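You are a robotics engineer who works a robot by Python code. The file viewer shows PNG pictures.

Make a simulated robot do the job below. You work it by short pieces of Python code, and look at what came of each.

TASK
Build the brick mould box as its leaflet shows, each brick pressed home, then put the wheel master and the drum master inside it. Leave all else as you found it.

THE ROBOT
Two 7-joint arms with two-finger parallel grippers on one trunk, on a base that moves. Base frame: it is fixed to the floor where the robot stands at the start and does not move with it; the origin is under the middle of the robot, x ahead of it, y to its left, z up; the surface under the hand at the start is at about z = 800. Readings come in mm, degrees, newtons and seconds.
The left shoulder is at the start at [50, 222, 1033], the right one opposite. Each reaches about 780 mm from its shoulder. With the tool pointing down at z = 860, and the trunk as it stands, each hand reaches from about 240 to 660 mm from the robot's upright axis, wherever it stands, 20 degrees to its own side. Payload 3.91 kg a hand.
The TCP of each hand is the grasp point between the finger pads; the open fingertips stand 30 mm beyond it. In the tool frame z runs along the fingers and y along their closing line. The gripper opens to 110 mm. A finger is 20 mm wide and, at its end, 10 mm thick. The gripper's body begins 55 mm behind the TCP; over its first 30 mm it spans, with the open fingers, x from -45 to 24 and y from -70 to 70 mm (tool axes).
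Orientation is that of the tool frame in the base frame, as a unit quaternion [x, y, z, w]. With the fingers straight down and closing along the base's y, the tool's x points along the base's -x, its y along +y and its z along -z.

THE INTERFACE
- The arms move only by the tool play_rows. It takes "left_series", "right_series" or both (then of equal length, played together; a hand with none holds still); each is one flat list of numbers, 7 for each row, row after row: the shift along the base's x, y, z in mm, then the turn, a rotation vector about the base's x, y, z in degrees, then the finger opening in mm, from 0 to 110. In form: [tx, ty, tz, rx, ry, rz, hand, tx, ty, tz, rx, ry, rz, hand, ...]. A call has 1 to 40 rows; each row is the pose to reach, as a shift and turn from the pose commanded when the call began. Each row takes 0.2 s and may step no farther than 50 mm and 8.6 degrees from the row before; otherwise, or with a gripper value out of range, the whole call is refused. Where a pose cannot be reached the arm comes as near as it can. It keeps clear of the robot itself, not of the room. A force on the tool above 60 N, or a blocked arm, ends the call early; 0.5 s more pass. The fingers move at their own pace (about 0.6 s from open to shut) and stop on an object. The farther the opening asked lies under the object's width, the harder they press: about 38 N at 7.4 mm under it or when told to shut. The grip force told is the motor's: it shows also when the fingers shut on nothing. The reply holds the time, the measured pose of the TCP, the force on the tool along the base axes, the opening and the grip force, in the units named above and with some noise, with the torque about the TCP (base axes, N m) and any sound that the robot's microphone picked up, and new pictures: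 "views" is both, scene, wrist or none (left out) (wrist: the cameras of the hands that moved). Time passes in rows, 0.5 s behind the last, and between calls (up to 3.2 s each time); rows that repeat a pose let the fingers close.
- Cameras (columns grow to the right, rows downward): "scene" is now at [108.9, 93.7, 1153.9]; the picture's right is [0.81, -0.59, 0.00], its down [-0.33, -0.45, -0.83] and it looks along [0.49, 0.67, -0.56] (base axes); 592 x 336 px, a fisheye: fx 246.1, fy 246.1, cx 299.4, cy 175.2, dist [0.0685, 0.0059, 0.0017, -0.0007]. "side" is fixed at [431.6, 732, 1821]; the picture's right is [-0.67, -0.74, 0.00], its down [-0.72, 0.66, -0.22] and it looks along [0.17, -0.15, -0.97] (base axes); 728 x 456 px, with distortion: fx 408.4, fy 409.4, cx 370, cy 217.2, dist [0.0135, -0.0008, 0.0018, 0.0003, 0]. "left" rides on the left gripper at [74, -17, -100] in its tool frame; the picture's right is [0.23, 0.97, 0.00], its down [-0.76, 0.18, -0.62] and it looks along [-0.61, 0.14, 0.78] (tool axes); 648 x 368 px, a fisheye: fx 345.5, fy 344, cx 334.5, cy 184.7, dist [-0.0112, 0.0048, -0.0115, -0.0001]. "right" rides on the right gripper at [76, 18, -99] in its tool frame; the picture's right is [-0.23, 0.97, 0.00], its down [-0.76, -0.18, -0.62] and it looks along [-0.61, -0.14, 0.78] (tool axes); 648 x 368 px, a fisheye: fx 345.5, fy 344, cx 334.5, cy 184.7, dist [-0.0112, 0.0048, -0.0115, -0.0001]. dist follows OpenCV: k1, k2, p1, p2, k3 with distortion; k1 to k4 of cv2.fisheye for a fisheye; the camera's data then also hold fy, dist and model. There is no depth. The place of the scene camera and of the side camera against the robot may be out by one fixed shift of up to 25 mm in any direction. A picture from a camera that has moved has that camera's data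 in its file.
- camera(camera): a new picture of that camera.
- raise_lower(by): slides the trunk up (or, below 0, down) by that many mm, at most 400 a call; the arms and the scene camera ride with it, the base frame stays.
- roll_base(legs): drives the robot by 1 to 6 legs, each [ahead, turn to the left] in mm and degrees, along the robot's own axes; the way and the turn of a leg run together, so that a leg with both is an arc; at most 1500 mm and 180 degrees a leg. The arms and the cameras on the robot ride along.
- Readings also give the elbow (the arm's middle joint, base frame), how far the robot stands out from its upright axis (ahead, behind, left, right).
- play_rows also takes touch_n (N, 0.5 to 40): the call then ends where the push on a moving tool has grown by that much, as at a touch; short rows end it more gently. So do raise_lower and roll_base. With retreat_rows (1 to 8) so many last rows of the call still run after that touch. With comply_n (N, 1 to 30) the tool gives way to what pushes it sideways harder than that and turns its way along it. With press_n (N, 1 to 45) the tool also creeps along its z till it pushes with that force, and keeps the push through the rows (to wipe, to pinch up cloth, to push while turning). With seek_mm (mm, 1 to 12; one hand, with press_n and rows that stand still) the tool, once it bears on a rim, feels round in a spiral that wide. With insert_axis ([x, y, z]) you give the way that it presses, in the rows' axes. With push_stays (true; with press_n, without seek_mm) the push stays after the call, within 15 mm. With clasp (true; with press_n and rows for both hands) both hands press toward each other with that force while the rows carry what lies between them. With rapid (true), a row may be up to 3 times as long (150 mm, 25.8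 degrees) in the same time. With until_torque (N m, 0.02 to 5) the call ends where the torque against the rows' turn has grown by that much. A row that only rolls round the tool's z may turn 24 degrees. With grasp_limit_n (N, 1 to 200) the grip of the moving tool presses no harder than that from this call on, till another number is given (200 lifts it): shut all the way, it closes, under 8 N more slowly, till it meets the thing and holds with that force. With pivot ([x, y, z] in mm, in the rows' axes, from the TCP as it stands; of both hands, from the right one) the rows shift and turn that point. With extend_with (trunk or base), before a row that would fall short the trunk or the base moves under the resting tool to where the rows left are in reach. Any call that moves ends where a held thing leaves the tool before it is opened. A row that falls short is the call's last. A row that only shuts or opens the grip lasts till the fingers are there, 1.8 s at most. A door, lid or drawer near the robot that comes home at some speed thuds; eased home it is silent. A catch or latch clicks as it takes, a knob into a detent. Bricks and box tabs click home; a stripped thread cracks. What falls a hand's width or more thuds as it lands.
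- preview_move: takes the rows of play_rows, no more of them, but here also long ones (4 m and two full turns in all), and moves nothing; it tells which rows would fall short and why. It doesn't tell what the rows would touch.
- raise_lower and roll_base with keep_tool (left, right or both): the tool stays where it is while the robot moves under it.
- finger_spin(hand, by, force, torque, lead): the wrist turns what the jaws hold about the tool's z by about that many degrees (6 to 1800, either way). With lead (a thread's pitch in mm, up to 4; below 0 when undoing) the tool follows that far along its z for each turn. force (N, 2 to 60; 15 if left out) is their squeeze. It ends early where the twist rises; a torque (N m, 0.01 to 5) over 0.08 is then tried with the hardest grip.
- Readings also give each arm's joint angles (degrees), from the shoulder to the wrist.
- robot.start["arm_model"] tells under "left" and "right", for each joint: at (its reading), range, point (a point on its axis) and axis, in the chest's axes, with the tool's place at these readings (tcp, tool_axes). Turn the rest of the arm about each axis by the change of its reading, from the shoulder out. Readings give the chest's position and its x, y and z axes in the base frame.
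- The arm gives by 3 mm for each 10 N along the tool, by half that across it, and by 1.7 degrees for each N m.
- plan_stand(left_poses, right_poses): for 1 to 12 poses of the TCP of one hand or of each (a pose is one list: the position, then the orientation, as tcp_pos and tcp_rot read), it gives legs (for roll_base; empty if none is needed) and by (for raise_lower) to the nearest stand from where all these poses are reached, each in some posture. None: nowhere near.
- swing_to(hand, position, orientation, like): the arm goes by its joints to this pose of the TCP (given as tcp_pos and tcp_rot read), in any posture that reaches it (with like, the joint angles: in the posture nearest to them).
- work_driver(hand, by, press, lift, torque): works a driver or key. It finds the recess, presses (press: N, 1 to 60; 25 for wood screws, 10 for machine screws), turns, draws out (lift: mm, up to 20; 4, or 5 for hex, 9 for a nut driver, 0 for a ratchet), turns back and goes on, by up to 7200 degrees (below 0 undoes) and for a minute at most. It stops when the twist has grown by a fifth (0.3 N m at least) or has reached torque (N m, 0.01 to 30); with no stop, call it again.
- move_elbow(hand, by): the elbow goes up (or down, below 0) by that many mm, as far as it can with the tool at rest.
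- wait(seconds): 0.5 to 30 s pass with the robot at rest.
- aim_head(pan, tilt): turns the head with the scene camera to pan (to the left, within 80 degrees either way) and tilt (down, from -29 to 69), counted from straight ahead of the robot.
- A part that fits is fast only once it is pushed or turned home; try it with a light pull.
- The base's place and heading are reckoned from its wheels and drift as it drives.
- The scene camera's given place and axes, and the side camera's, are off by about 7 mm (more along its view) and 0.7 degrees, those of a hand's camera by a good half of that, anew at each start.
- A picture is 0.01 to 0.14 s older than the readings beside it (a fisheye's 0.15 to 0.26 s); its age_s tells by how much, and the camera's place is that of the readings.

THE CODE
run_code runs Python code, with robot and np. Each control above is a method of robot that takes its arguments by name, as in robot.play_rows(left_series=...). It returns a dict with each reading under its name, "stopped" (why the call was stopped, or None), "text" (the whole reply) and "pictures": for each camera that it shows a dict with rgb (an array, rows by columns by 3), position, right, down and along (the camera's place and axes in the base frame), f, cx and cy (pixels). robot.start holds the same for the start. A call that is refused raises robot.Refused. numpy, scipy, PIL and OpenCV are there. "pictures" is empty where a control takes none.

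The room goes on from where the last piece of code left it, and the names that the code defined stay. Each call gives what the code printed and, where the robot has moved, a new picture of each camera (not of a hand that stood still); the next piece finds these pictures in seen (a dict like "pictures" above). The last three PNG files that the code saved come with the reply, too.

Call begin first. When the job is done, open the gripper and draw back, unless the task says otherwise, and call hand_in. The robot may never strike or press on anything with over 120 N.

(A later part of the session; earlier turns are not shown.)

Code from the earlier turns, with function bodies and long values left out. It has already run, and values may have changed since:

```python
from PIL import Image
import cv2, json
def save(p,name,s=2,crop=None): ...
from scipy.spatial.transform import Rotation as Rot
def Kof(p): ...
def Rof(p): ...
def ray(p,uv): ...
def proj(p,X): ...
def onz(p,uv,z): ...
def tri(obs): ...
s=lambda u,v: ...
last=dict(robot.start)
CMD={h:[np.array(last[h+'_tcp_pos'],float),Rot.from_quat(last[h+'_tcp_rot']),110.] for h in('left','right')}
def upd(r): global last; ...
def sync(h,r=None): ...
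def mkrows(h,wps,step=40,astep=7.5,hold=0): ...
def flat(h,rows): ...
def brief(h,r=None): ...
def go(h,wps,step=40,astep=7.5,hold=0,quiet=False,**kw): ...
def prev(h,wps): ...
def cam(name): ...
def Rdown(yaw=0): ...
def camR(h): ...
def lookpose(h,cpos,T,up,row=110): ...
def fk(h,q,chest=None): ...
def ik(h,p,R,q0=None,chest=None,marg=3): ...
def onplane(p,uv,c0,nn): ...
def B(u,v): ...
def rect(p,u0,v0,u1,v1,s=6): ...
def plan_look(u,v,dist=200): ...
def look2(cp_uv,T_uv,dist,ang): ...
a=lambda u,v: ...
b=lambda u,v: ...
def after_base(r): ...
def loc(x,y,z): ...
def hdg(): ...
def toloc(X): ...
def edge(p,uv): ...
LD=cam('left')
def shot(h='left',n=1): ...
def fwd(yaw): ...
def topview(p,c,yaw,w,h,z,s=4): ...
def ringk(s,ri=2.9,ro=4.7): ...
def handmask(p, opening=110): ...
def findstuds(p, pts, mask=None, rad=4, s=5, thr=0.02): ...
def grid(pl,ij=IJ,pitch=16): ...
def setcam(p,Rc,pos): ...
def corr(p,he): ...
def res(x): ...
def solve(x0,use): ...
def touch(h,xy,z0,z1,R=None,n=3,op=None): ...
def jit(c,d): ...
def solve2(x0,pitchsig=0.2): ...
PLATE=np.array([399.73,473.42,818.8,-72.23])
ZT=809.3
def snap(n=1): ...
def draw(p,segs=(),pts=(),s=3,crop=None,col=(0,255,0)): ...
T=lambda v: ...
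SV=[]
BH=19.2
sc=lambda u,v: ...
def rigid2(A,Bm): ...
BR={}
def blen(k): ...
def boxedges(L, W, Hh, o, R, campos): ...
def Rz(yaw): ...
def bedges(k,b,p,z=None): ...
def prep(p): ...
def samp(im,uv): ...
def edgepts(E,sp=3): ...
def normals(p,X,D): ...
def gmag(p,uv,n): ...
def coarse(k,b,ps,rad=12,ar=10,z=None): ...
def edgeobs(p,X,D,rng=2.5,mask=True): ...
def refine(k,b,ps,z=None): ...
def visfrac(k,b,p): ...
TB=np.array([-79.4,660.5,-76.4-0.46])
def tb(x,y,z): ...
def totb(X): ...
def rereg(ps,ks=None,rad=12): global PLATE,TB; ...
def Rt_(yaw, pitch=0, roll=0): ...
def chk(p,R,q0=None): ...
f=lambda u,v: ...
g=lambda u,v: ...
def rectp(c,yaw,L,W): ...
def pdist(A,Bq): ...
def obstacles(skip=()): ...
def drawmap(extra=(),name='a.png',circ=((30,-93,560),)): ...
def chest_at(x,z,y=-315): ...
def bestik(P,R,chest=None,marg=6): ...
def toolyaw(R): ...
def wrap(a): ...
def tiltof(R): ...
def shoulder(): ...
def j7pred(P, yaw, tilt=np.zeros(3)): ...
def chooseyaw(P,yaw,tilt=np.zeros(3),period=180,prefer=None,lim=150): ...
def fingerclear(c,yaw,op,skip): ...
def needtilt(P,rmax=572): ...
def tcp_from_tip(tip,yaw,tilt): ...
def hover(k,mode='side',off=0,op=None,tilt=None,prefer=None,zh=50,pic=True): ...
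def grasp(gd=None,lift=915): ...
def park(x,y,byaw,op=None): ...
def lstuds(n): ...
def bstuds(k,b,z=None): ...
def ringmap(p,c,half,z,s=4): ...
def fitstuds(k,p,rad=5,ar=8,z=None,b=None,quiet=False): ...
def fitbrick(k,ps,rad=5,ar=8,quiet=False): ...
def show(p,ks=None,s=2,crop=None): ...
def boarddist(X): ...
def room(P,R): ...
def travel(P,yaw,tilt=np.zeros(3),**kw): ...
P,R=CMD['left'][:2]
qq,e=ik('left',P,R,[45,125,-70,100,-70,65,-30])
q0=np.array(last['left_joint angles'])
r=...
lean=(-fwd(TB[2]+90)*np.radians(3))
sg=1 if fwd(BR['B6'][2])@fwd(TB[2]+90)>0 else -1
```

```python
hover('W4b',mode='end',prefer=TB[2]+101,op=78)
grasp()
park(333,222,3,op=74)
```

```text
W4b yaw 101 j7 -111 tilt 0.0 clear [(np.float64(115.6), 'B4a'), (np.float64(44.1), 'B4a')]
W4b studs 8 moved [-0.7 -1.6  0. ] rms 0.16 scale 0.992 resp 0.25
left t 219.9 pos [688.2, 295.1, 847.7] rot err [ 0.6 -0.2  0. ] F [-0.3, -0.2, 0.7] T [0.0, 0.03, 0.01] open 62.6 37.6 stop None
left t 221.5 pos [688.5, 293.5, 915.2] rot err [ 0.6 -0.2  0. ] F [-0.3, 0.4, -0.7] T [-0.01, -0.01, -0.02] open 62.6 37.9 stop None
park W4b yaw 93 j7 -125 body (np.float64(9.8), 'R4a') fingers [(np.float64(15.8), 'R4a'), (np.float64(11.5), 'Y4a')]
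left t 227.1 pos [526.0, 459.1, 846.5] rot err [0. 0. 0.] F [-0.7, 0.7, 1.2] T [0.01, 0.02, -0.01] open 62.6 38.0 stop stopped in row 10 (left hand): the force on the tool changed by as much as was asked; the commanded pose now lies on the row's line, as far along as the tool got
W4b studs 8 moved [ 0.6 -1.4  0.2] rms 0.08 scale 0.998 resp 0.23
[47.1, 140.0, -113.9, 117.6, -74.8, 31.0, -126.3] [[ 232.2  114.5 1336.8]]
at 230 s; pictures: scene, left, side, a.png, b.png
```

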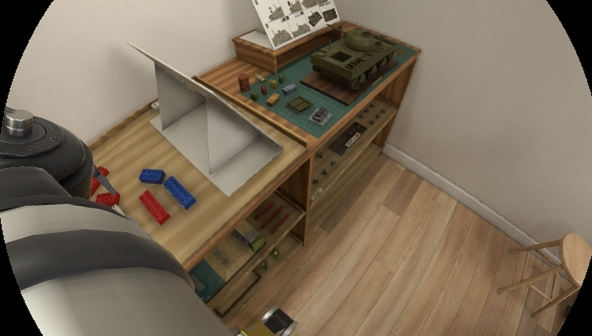

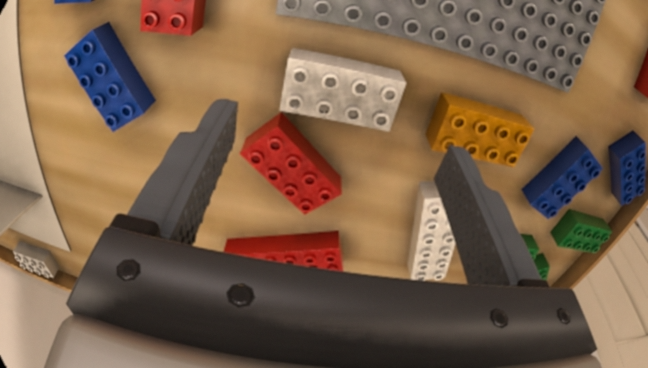

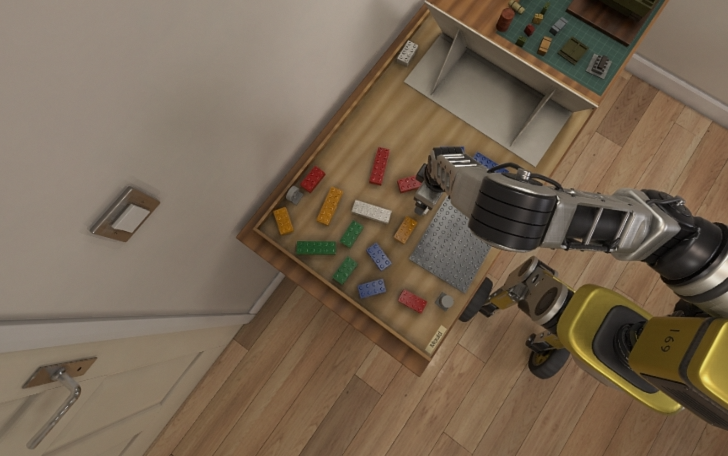

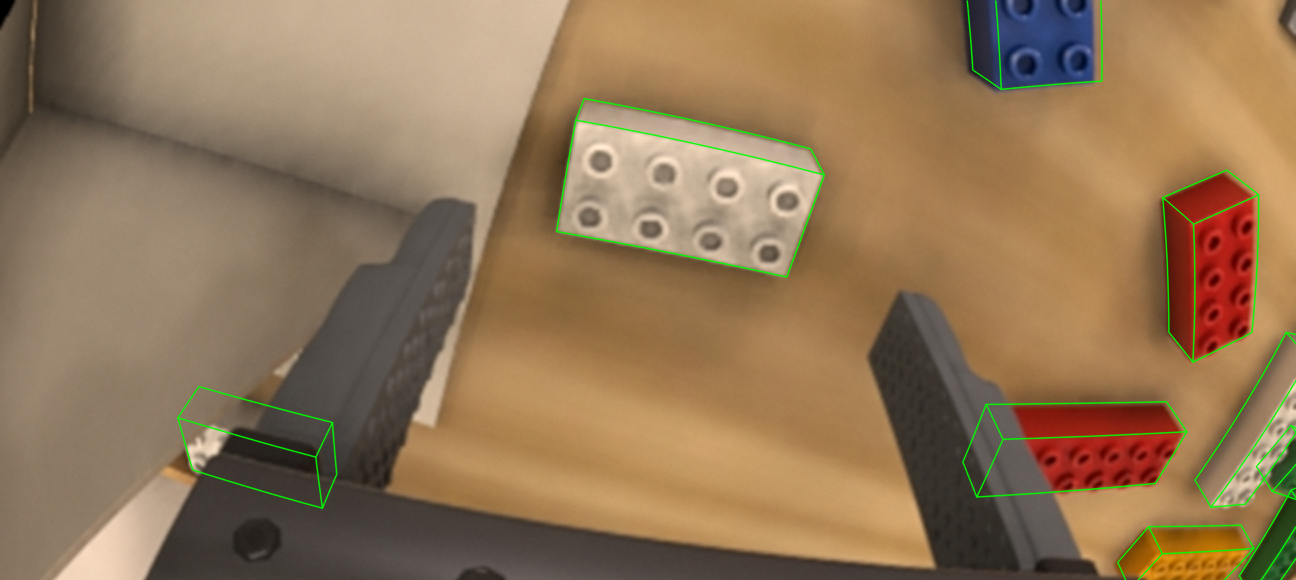

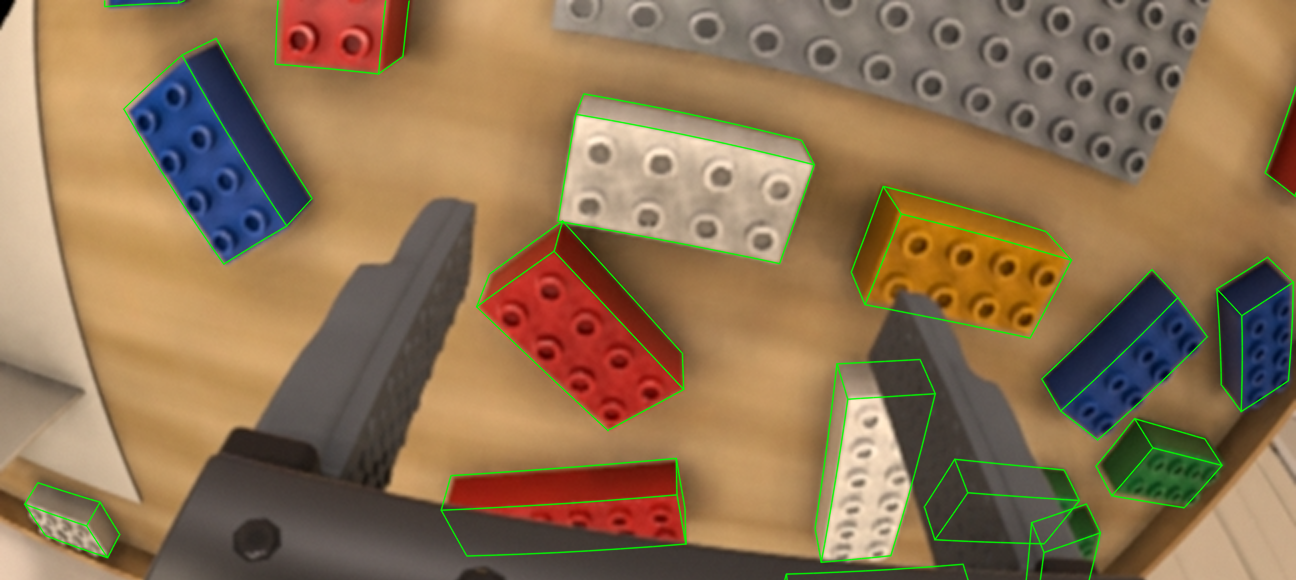

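```python
travel(tb(440,380,960),toolyaw(CMD['left'][1]),op=0)
after_base(robot.raise_lower(by=-130,keep_tool='left'))
CMD['left'][2]=0
print(totb(last['left_elbow']),last['left_joint angles'])
def Rdrag(p_=36,l_=14): return Rot.from_rotvec(fwd(TB[2])*np.radians(l_))*Rot.from_rotvec(-fwd(TB[2]+90)*np.radians(p_))*Rdown(TB[2]+90)
RD=Rdrag()
cs=np.array([RD.apply([a,b_,30]) for a in(-10,10) for b_ in(-8,8)]); low=cs[cs[:,2].argmin()]; print(low@Rz(TB[2]))
b=BR['W4a']; ax=fwd(b[2]); ax*=np.sign(ax@fwd(TB[2]))
cp=np.array([b[0],b[1],ZT+BH])-ax*16-fwd(TB[2]+90)*5
for dz in(0,15,30):
    P=cp+[0,0,dz]-low; print(totb(P)[0],room(P,RD),end=' '); chk(P,RD)
for xy in[(565,495),(500,450)]:
    P=tb(*xy,ZT+BH)-low; print(totb(P)[0],room(P,RD),end=' '); chk(P,RD)
```

```text
None 234.1 [3.7, 319.9, -76.0] [293.0, 293.0, 743.0, 609.0] [4.6, 322.6, 1070.3] [703.9, 389.1, 959.6] [-526.3, 134.2, 1089.0]
d -322 l 312 heading off parallel 1.9
[[ 274.6  148.1 1193.3]] [45.2, 129.1, -71.9, 77.5, -59.5, 78.7, -137.8]
[ 11.2  -2.7 -30.5]
[621.6 503.2 859. ] (13, 31) q [ 132.    94.6 -144.    31.9  -49.9   55.7 -169. ] err 0.4 elbow [ 395.2  204.1 1050.3] wrist [ 509.8  465.7 1008.3]
[621.6 503.2 874. ] (13, 32) q [  90.6   93.5 -107.6   32.9  -44.3   55.5 -169. ] err 0.1 elbow [ 394.2  204.7 1064.3] wrist [ 509.9  466.  1023.2]
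[621.6 503.2 889. ] (13, 24) q [  52.9   94.4  -73.6   33.8  -39.9   55.6 -168.9] err 0.0 elbow [ 393.7  204.7 1077.1] wrist [ 509.9  466.1 1038.2]
[553.8 497.7 859. ] (18, 87) q [ 105.4  106.4 -111.3   43.1  -57.    57.3 -169. ] err 0.0 elbow [ 331.3  196.6 1045.6] wrist [ 442.2  460.5 1008.2]
[488.8 452.7 859. ] (63, 118) q [  86.5  122.8 -103.2   65.9  -49.7   49.6 -168.4] err 0.0 elbow [ 248.6  165.8 1074.7] wrist [ 377.2  415.5 1008.2]
at 234 s; pictures: scene, right, left, side
```

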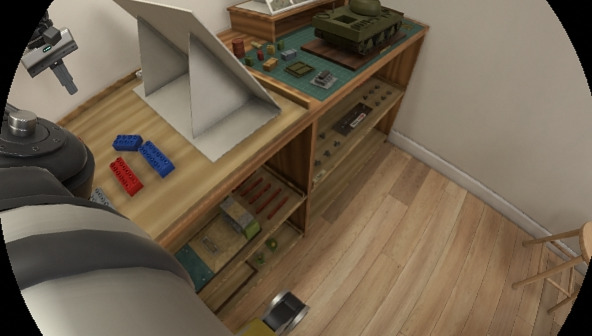

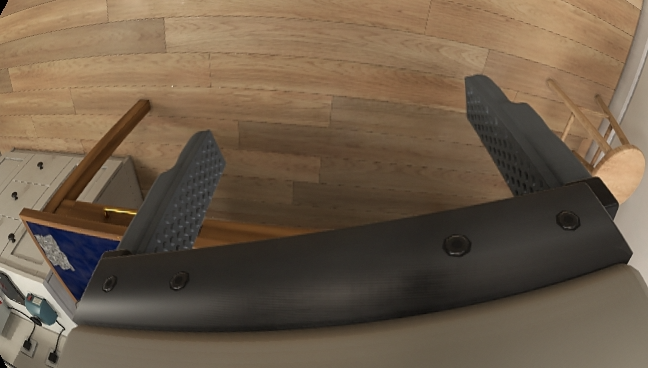

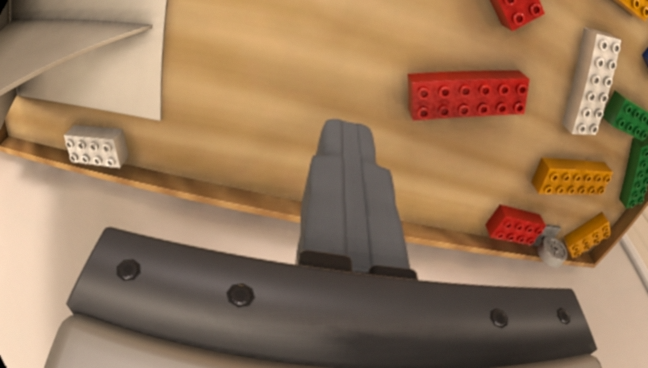

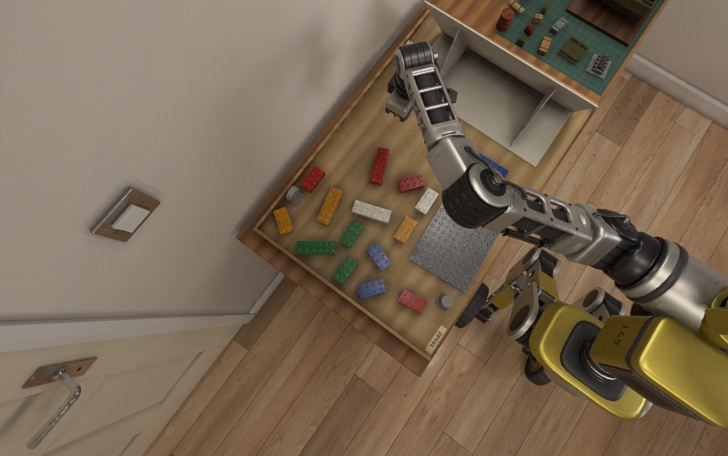

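```python
print('table back corner',totb(onz(SV[2],[(500/1.3,793/1.3-368)],800)),totb(onz(LD,[(1277/2,18/2)],800)))
def Rdrag(p_=36,l_=14,y_=90): return Rot.from_rotvec(fwd(TB[2])*np.radians(l_))*Rot.from_rotvec(-fwd(TB[2]+90)*np.radians(p_))*Rdown(TB[2]+y_)
for p_,l_,y_ in[(36,18,100),(32,20,102),(36,22,105)]:
    RD=Rdrag(p_,l_,y_)
    cs=np.array([RD.apply([a,b_,30]) for a in(-10,10) for b_ in(-8,8)]); low=cs[cs[:,2].argmin()]; print(p_,l_,y_,low@Rz(TB[2]))
    for dz in(0,20):
        P=cp+[0,0,dz]-low; print(totb(P)[0],room(P,RD),end=' '); chk(P,RD)
```

```text
table back corner [[-26.2 557.2 800. ]] [[-26.8 563.2 800. ]]
36 18 100 [ 12.7  -2.1 -30. ]
[620.1 502.6 858.5] (26, 23) q [  52.8   95.9  -84.4   40.1  -29.6   44.9 -164.1] err 0.0 elbow [ 385.7  204.5 1078.5] wrist [ 508.4  455.1 1004.7]
[620.1 502.6 878.5] (26, 28) q [  55.2   97.6  -81.3   41.4  -36.4   47.1 -160.2] err 0.0 elbow [ 379.   204.  1083.9] wrist [ 508.4  455.1 1024.7]
32 20 102 [ 11.   -1.  -30.7]
[621.7 501.6 859.2] (29, 13) q [  51.6   97.1  -80.6   44.3  -41.1   42.5 -153.8] err 0.0 elbow [ 382.   204.1 1083.4] wrist [ 521.   446.5 1010.6]
[621.7 501.6 879.2] (29, 21) q [  52.8   98.5  -77.2   45.4  -46.5   45.1 -150.7] err 0.0 elbow [ 376.3  203.5 1088.8] wrist [ 521.   446.5 1030.6]
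36 22 105 [ 13.5  -0.7 -29.7]
[619.3 501.2 858.2] (30, 17) q [  57.1   98.9  -88.7   47.   -32.3   38.2 -158.4] err 0.0 elbow [ 371.5  203.4 1085. ] wrist [ 507.6  443.6 1000.7]
[619.3 501.2 878.2] (30, 25) q [  57.9  100.5  -84.9   48.2  -38.6   40.4 -154.3] err 0.0 elbow [ 364.9  202.5 1090.2] wrist [ 507.6  443.6 1020.7]
at 234 s; pictures: none, as the robot has not moved
```

```python
RD=Rdrag(36,18,100)
cs=np.array([RD.apply([a,b_,30]) for a in(-10,10) for b_ in(-8,8)]); low=cs[cs[:,2].argmin()]
w=[(tb(520,470,900),RD,0)]
print(prev('left',w)['text'][:0]); r=go('left',w,step=20,astep=5)
print(totb(last['left_elbow']),last['left_joint angles'])
P=cp+[0,0,16]-low
w=[(P-fwd(TB[2])*50,None,None),(P,None,None)]
prev('left',w); r=go('left',w,step=8,touch_n=5,hold=2)
print(totb(last['left_elbow']),last['left_joint angles'])
p=snap(2); BR['W4a']=fitstuds('W4a',p,4,5)
Image.fromarray(draw(p,[e[:2] for e in bedges('W4a',BR['W4a'],p)],[p['pt']+low,cp],4,(180,0,480,220))).save('a.png')
```

```text
every row is in reach

left t 236.3 pos [810.6, 335.5, 901.9] rot err [-0.   0.3 -0.2] F [0.0, 0.2, -0.4] T [0.0, -0.02, -0.01] open 0.3 28.2 stop None
[[ 270.6  176.1 1099.9]] [76.9, 119.1, -94.0, 64.0, -48.4, 48.6, -156.5]
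every row is in reach
left t 241.4 pos [863.8, 244.9, 875.4] rot err [ 0.   0.3 -0.3] F [-0.3, 0.6, 0.5] T [-0.02, -0.04, 0.02] open 0.3 28.6 stop None
[[ 376.2  203.8 1071.3]] [79.4, 97.0, -98.0, 40.5, -45.4, 49.4, -158.1]
W4a studs 5 moved [ 0.2 -0.5  0.2] rms 0.11 scale 0.996 resp 0.3
at 241 s; pictures: scene, left, side, a.png
```

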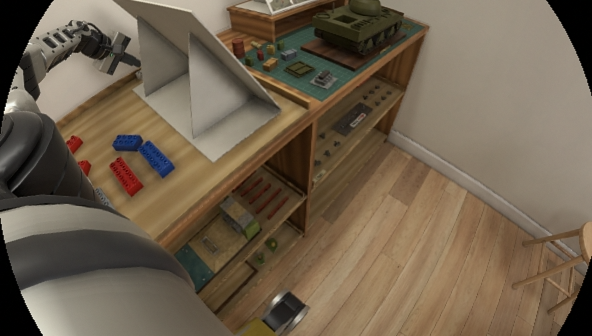

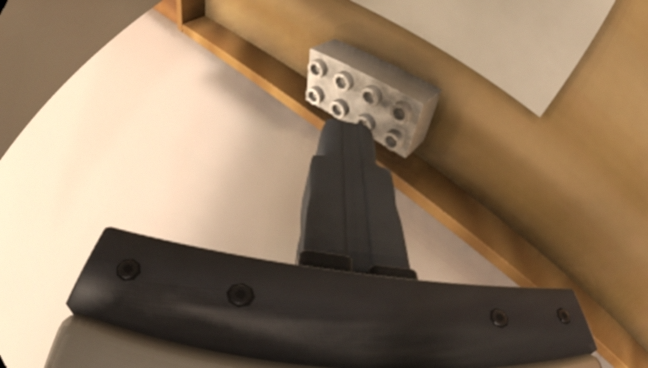

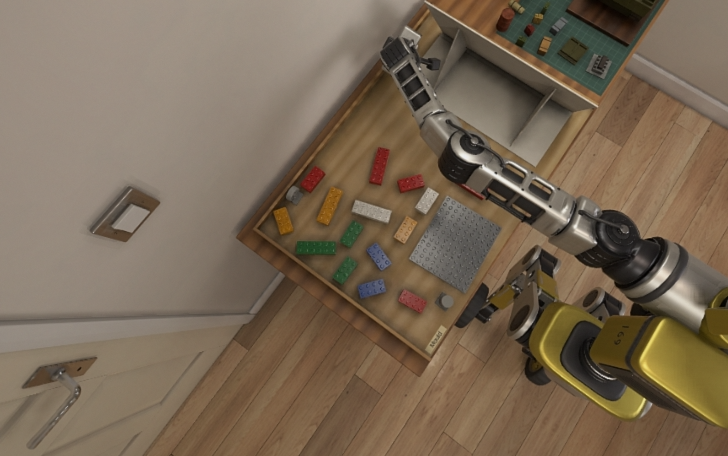

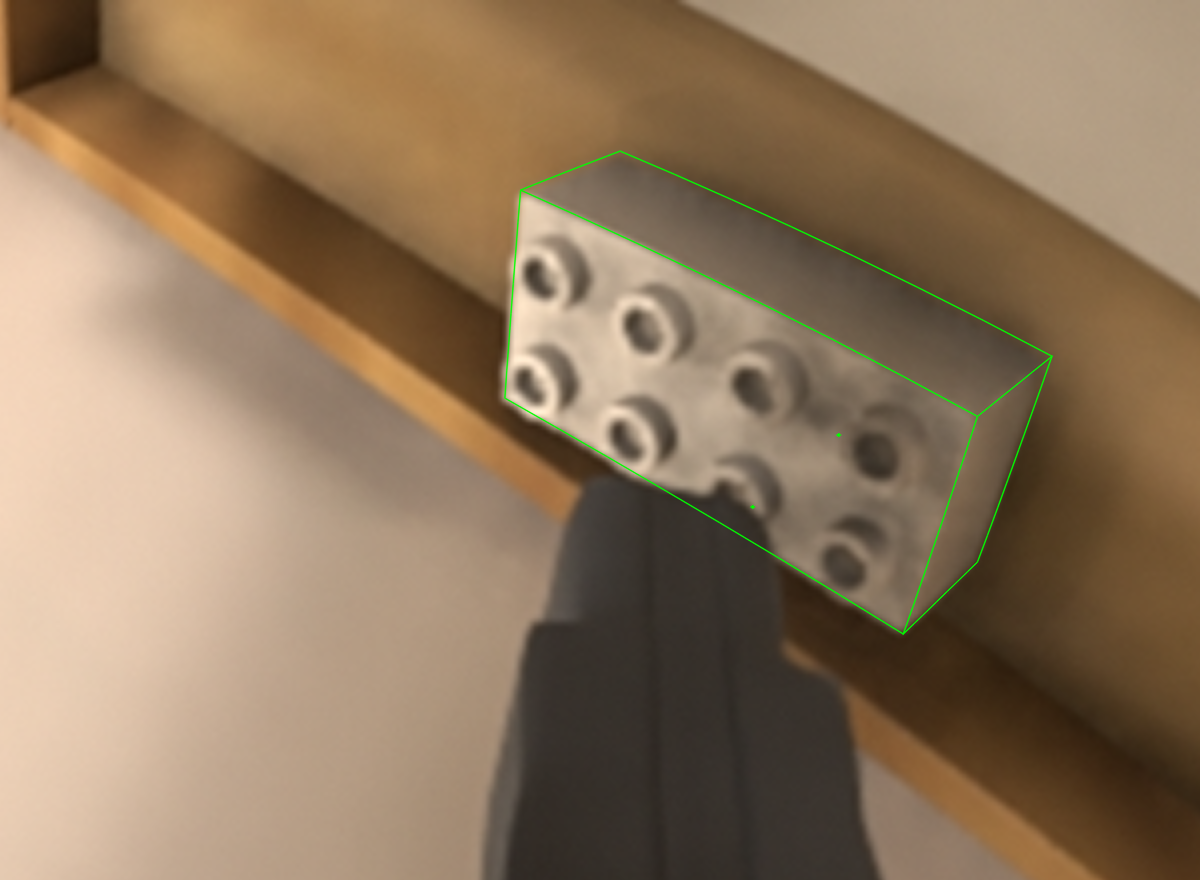

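```python
r=go('left',[(CMD['left'][0]+[0,0,-22]+fwd(TB[2])*2,None,None)],step=1.5,touch_n=3)
P1=CMD['left'][0].copy()
r=go('left',[(None,None,None),(P1-fwd(TB[2])*30-fwd(TB[2]+90)*4,None,None)],step=3,press_n=4,insert_axis=[0,0,-1])
print(r['text'].split('time:')[0],totb(r['left_tcp_pos']),totb(P1))
sync('left'); CMD['left'][1]=RD
```

```text
left t 244.8 pos [866.4, 243.2, 858.9] rot err [0. 0. 0.] F [0.0, 0.7, 0.7] T [-0.01, 0.03, -0.02] open 0.3 28.7 stop stopped in row 14 (left hand): the force on the tool changed by as much as was asked; the commanded pose now lies on the row's line, as far along as the tool got
left t 247.4 pos [853.8, 270.8, 858.5] rot err [-0.4 -0.2  0. ] F [0.3, -0.9, 3.3] T [-0.09, -0.02, 0.02] open 0.3 28.5 stop None
 [[591.9 498.9 858.5]] [[621.7 504.8 858.9]]
at 247 s; pictures: scene, left, side
```

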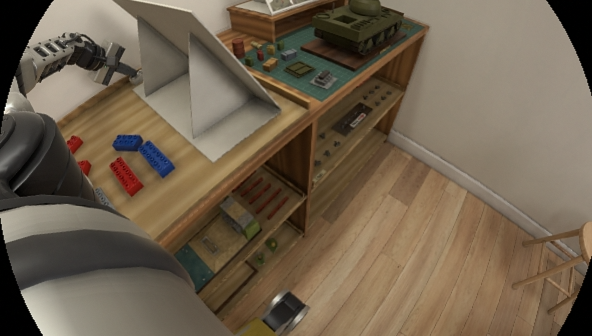

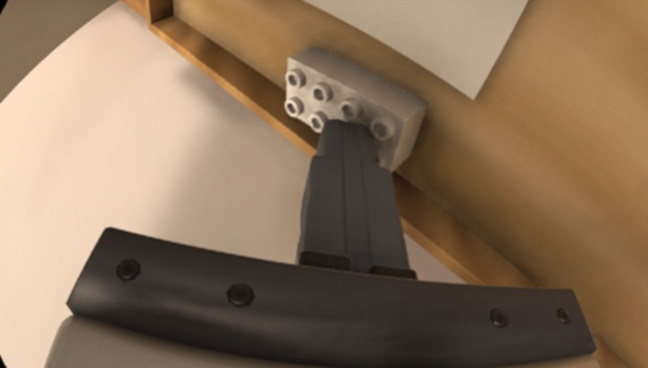

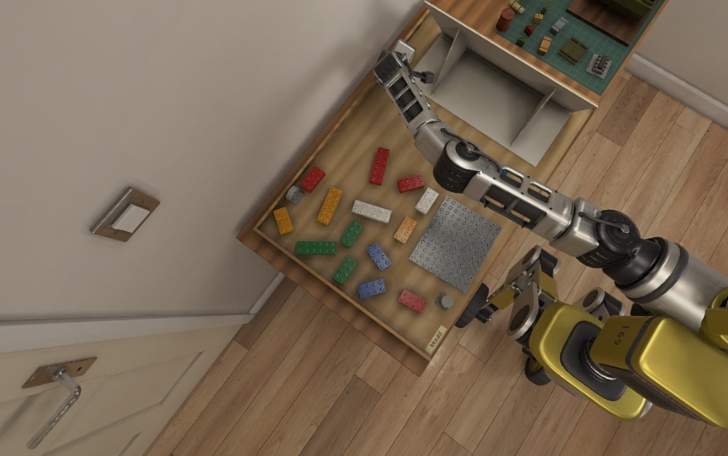

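```python
z=CMD['left'][0][2]
w=[(None,None,None),(tb(525,492,z),None,None),(tb(470,452,z),None,None)]
t=prev('left',w)['text']; assert 'short' not in t
r=go('left',w,step=4,press_n=4,insert_axis=[0,0,-1])
sync('left'); CMD['left'][1]=RD
print(totb(last['left_elbow']),last['left_joint angles'])
r=go('left',[(CMD['left'][0]+[0,0,15],None,None,4),(CMD['left'][0]+[0,0,50],None,None)])
go('left',[(tb(470,420,925),Rt_(110),90)],step=20,astep=5,hold=3)
p=snap(); c=tb(497,458,0); BR['W4a']=fitstuds('W4a',p,14,35,b=np.array([c[0],c[1],TB[2]+20]))
print(totb([*BR['W4a'][:2],0]),BR['W4a'][2]-TB[2])
Image.fromarray(show(p,None,2,(0,0,648,290))).save('a.png')
```

```text
every row is in reach
left t 255.0 pos [780.2, 379.2, 858.8] rot err [-0.2  0.1 -0.1] F [0.0, -0.5, 3.3] T [-0.07, -0.03, 0.01] open 0.3 28.7 stop None
[[ 239.8  161.3 1097.3]] [77.1, 125.1, -104.9, 69.1, -37.0, 42.1, -168.0]
left t 256.6 pos [780.3, 378.2, 905.7] rot err [ 0.1  0.2 -0.2] F [0.1, -0.3, -0.1] T [0.0, -0.01, 0.02] open 0.3 28.9 stop None
left t 259.1 pos [750.2, 372.9, 922.7] rot err [-0.1 -0.   0.1] F [0.6, 0.7, -0.2] T [0.01, -0.01, 0.02] open 89.6 0.1 stop None
W4a studs 4 moved [ -0.7  -1.8 -11.3] rms 0.09 scale 0.994 resp 0.27
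[[498.6 456.9   0. ]] 8.658984648680018
at 259 s; pictures: scene, left, side, a.png
```

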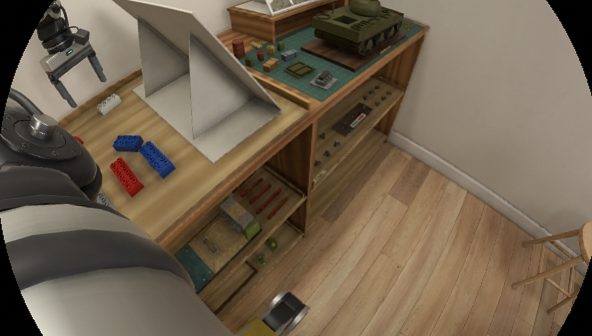

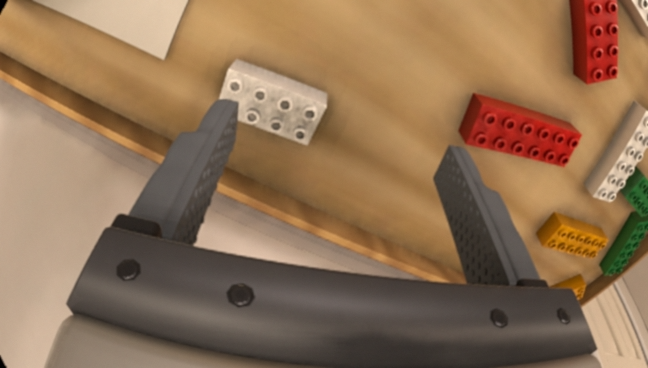

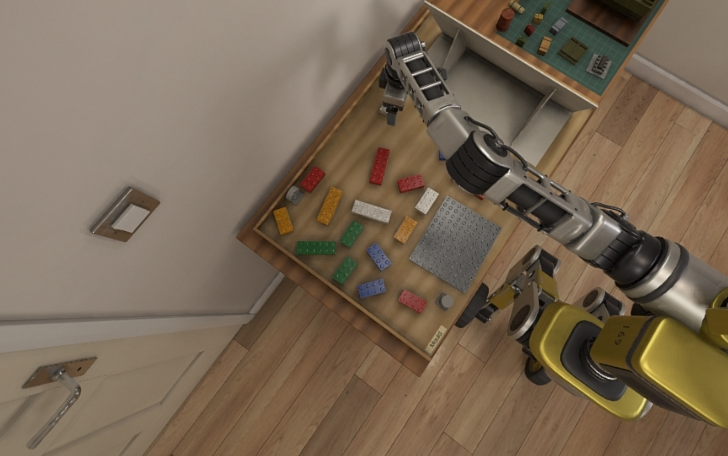

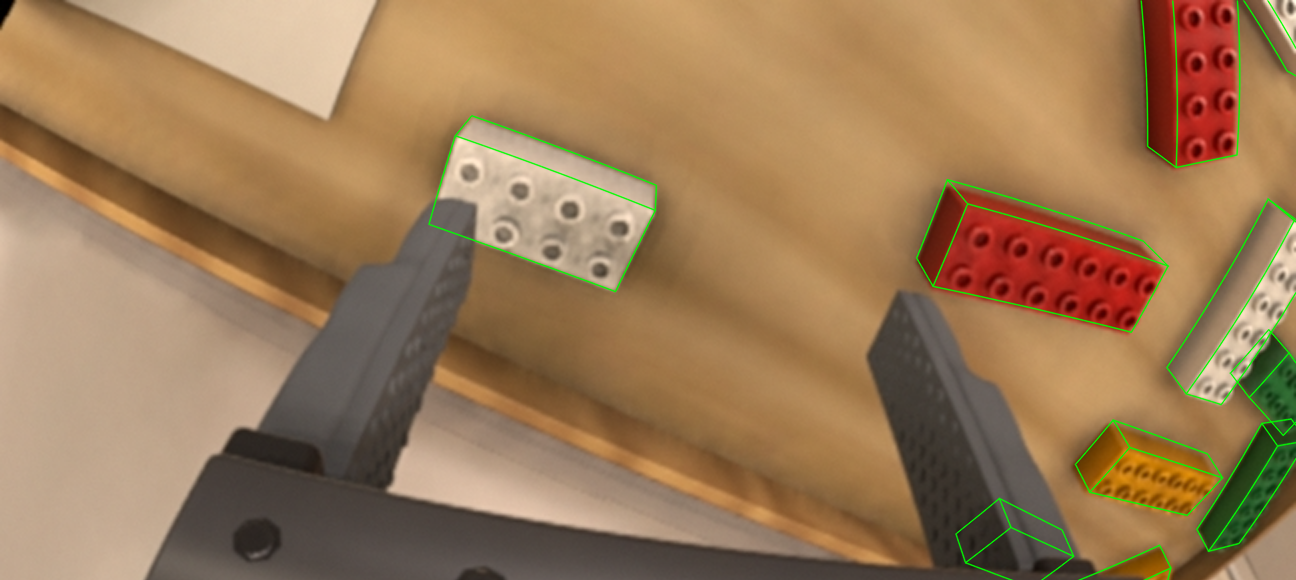

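```python
def findspot(k,mode,here=(255,545),Bs=(45,-93),Br=(255,550),xr=(50,540),yr=(30,480)):
    O=obstacles([k]); O['plate']=rectp(PLATE,PLATE[3],192,160)
    Fg=[rectp(b[:2],b[2],20,66) for n,b in BR.items() if n!=k]
    sh=totb(shoulder())[0]; out=[]
    cen={n:Q.mean(0) for n,Q in O.items()}
    for x_ in range(*xr,8):
        for y_ in range(*yr,8):
            if not(here[0]<np.hypot(x_-sh[0],y_-sh[1])<here[1] and Br[0]<np.hypot(x_-Bs[0],y_-Bs[1])<Br[1]): continue
            c=tb(x_,y_,0)[:2]
            near=[Q for n,Q in O.items() if n.startswith(('rim','plate')) or np.linalg.norm(cen[n]-c)<130]
            if any(cv2.pointPolygonTest(Q.astype(np.float32),(float(c[0]),float(c[1])),True)>-22 for Q in near): continue
            nf=[Q for Q in Fg if np.linalg.norm(Q.mean(0)-c)<110]
            for a in range(0,180,15):
                body=rectp(c,TB[2]+a,blen(k),32); f1=rectp(c,TB[2]+a,20,66); f2=rectp(c,TB[2]+a,blen(k)+32,20)
                s_=min([pdist(body,Q) for Q in near+nf]+[pdist(f1,Q) for Q in near]+([pdist(f2,Q) for Q in near] if mode=='end' else []))
                out.append((round(s_,1),x_,y_,a))
    out.sort(reverse=True); return out[:6]
sp=findspot('W4a','end'); print(sp)
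hover('W4a',mode='end',prefer=TB[2]+99,op=78)
grasp()
```

```text
[(np.float64(17.4), 418, 310, 90), (np.float64(15.1), 426, 302, 75), (np.float64(14.6), 410, 318, 90), (np.float64(14.4), 410, 318, 135), (np.float64(13.9), 418, 302, 90), (np.float64(13.8), 410, 318, 120)]
W4a yaw 99 j7 -142 tilt 0.0 clear [(np.float64(55.6), 'rim'), (np.float64(69.0), 'rim')]
W4a studs 8 moved [ 0.2 -0.6 -0. ] rms 0.14 scale 0.994 resp 0.25
left t 264.3 pos [790.4, 351.6, 847.4] rot err [-0.2  0.2  0.3] F [0.6, -0.9, 0.0] T [0.02, -0.01, -0.04] open 62.3 37.9 stop None
left t 266.1 pos [790.1, 353.1, 914.0] rot err [-0.2  0.3  0.2] F [0.1, 0.6, 1.0] T [0.04, 0.06, 0.02] open 62.3 38.0 stop None
at 266 s; pictures: scene, left, side, a.png
```

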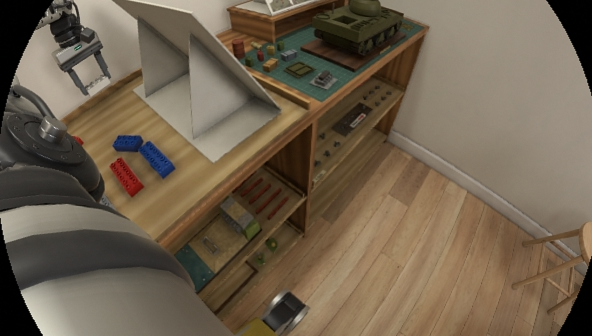

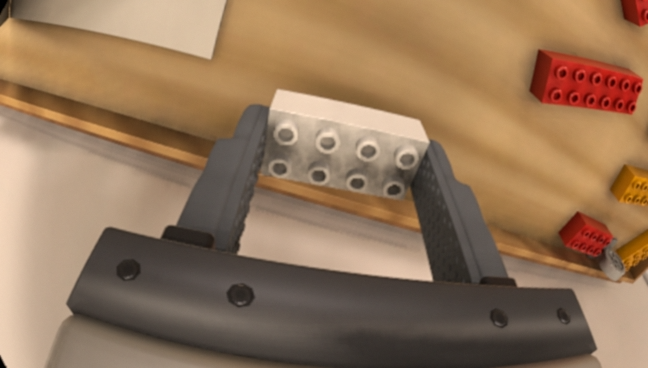

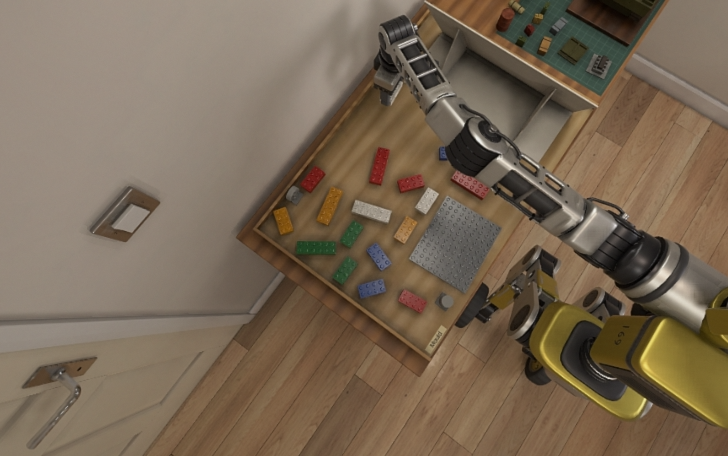

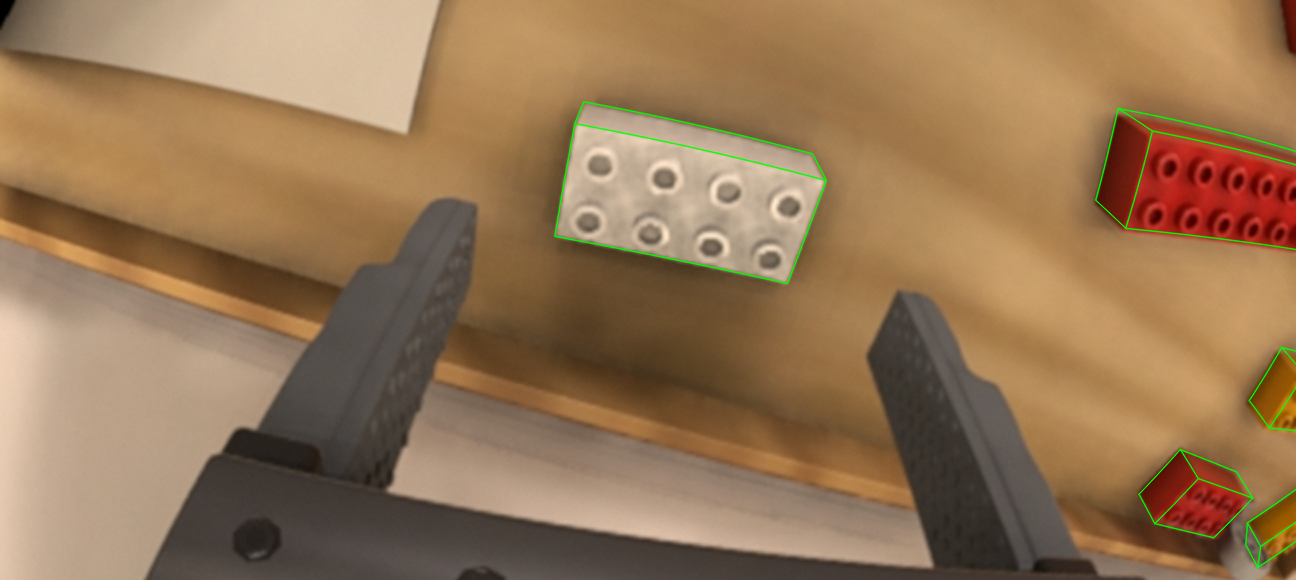

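```python
park(418,310,90,op=74)
travel(tb(470,300,980),toolyaw(CMD['left'][1])-90)
after_base(robot.roll_base(legs=[[-235,0]]))
CMD['left'][2]=90
q=snap(2); rereg([q]); Image.fromarray(show(q)).save('a.png')
```

```text
park W4a yaw -180 j7 -48 body (np.float64(17.4), 'R4a') fingers [(np.float64(25.1), 'R6b'), (np.float64(20.0), 'B4a')]
left t 272.5 pos [630.9, 397.9, 846.9] rot err [0. 0. 0.] F [0.4, -0.4, 0.7] T [-0.03, -0.05, -0.02] open 62.3 38.3 stop stopped in row 10 (left hand): the force on the tool changed by as much as was asked; the commanded pose now lies on the row's line, as far along as the tool got
W4a studs 8 moved [ 1.2  1.4 -0.3] rms 0.2 scale 0.991 resp 0.24
[25.4, 141.0, -83.9, 100.6, -39.1, 49.9, -57.6] [[ 299.8  107.5 1268.2]]
None 280.0 [-50.1, 549.2, -76.0] [293.0, 293.0, 662.0, 609.0] [-50.9, 552.0, 1071.0] [576.2, 575.4, 979.5] [-581.4, 360.1, 1088.7]
d -327 l 548 heading off parallel 1.9
rereg 5 5 -0.13 [-0.3  2.2] [1.5 0.5 1.3 0.6 0.9]
robot in table frame [ 115.6 -318.2 1071. ] 0.89
at 280 s; pictures: scene, right, left, side, b.png, a.png
```

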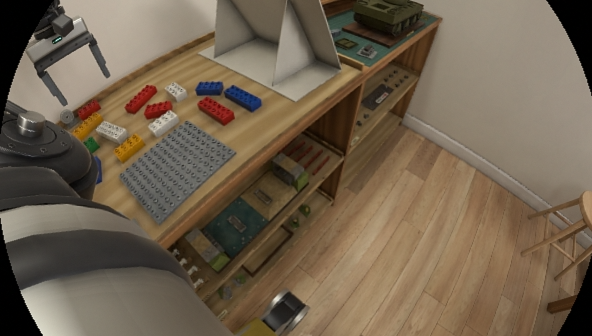

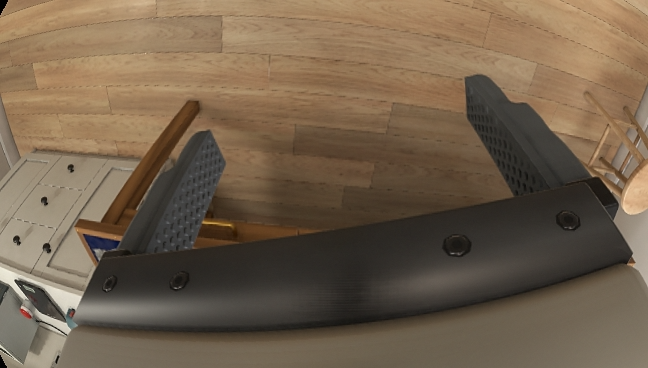

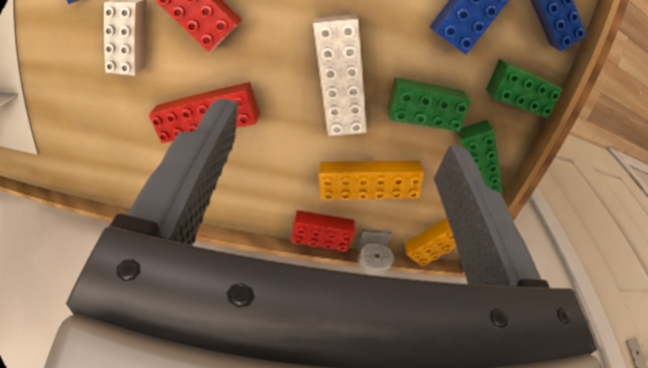

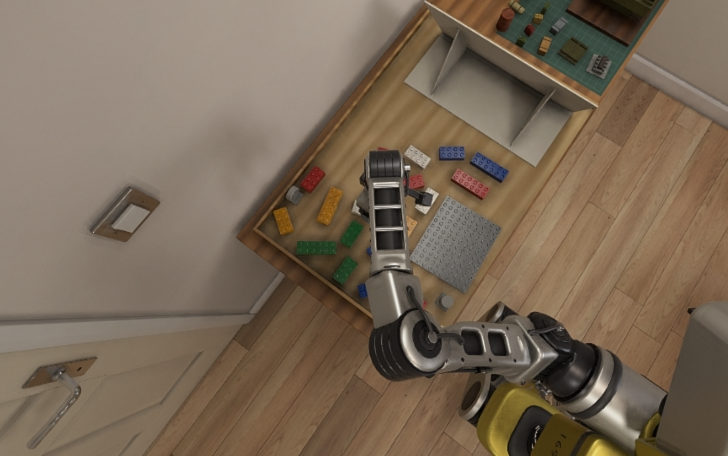

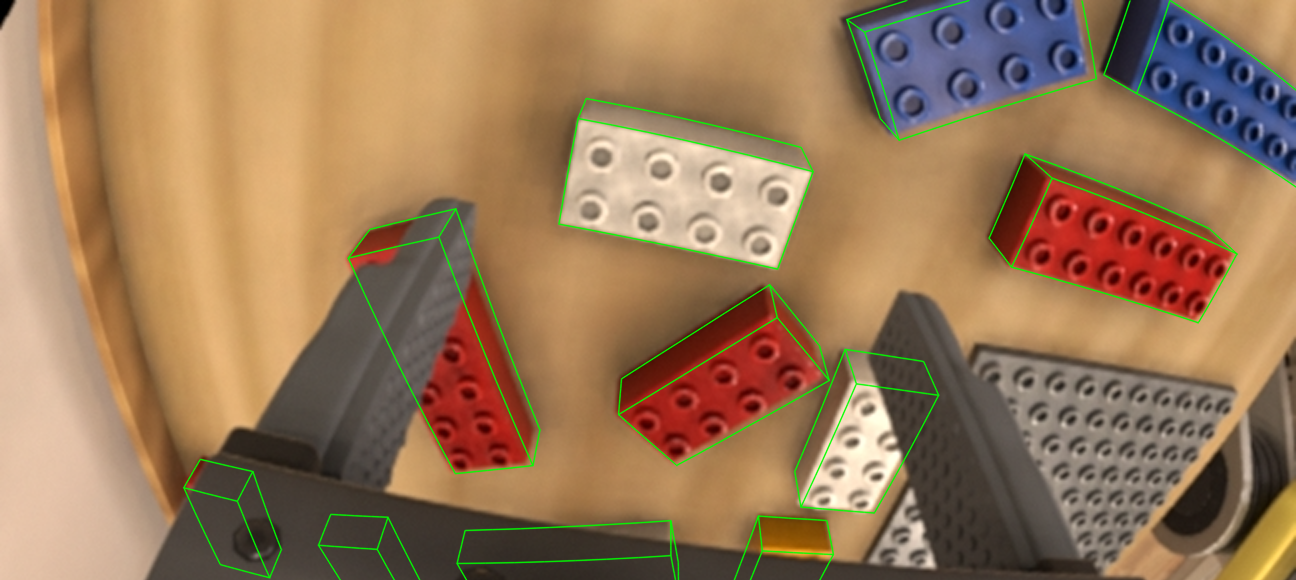

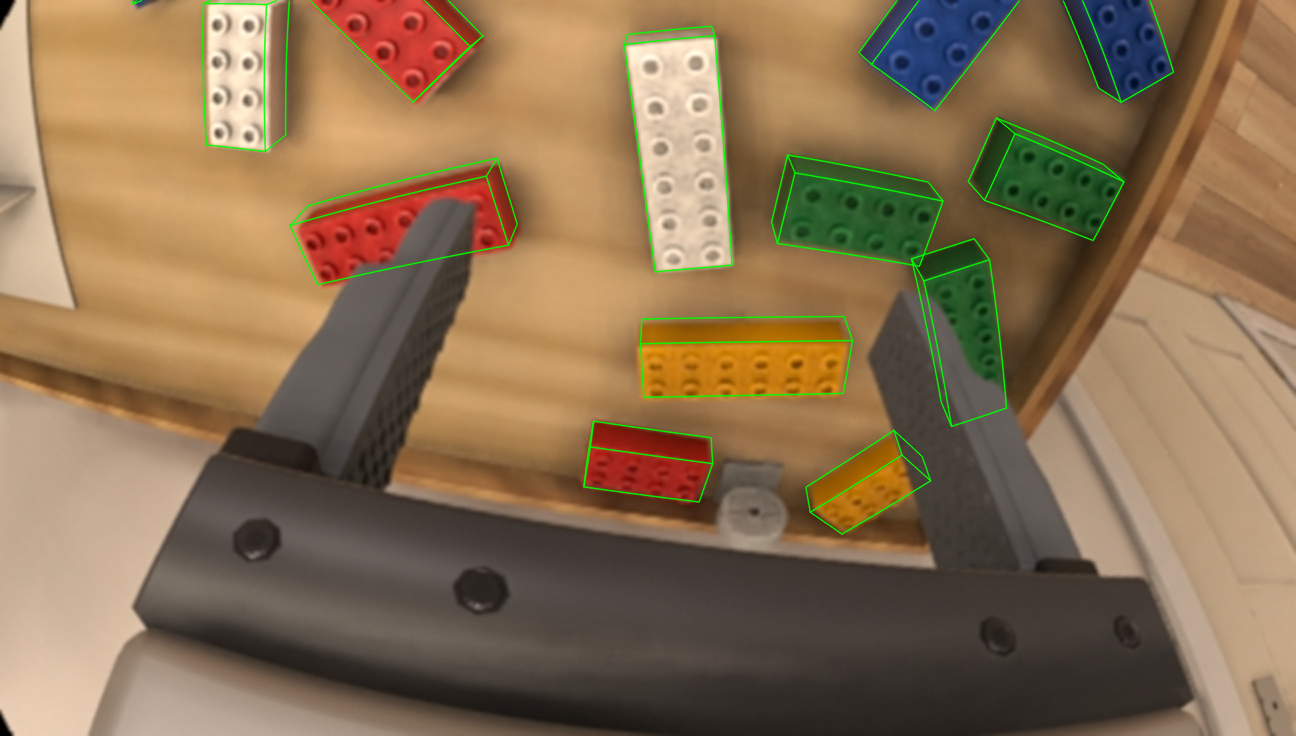

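```python
WV=[]
for P,yaw,pit in [(tb(150,455,915),95,0),(tb(190,450,900),135,0),(tb(110,445,900),65,0)]:
    y_,j7,e=chooseyaw(P,TB[2]+yaw,period=360,lim=170)
    try:
        travel(P,y_,hold=3); WV.append(snap(3))
    except Exception as ex: print(ex)
ims=[]
for p in WV:
    u=proj(p,tb(148,503,830))[0].astype(int); x0=max(0,u[0]-70); y0=max(0,u[1]-70); print(x0,y0)
    p['x0']=(x0,y0); ims.append(cv2.resize(p['rgb'][y0:y0+140,x0:x0+140],None,fx=4,fy=4,interpolation=cv2.INTER_CUBIC))
Image.fromarray(np.hstack(ims)).save('a.png')
for k in('R4b','Y4b','Y6'):
    for p in WV:
        if visfrac(k,BR[k],p)>0.8: BR[k]=fitstuds(k,p); print(totb([*BR[k][:2],0]),BR[k][2]-TB[2])
```

```text
room [  6 327]
248 86
233 121
R4b studs 5 moved [-0.3 -1.5 -2.1] rms 0.11 scale 0.996 resp 0.27
[[206.7 491.5   0. ]] 180.25839637338152
Y4b few studs 3 [-1.   0.5 -2. ]
[[ 77.5 482.1   0. ]] 237.55929665717872
Y4b studs 6 moved [-0.4  0.3 -0.5] rms 0.11 scale 0.998 resp 0.23
[[ 77.2 481.7   0. ]] 237.02531095241784
Y6 studs 11 moved [ 2.5 -0.8 -0. ] rms 0.23 scale 0.992 resp 0.29
[[177.4 412.8   0. ]] 194.67904187739657
at 284 s; pictures: scene, left, side, a.png
```

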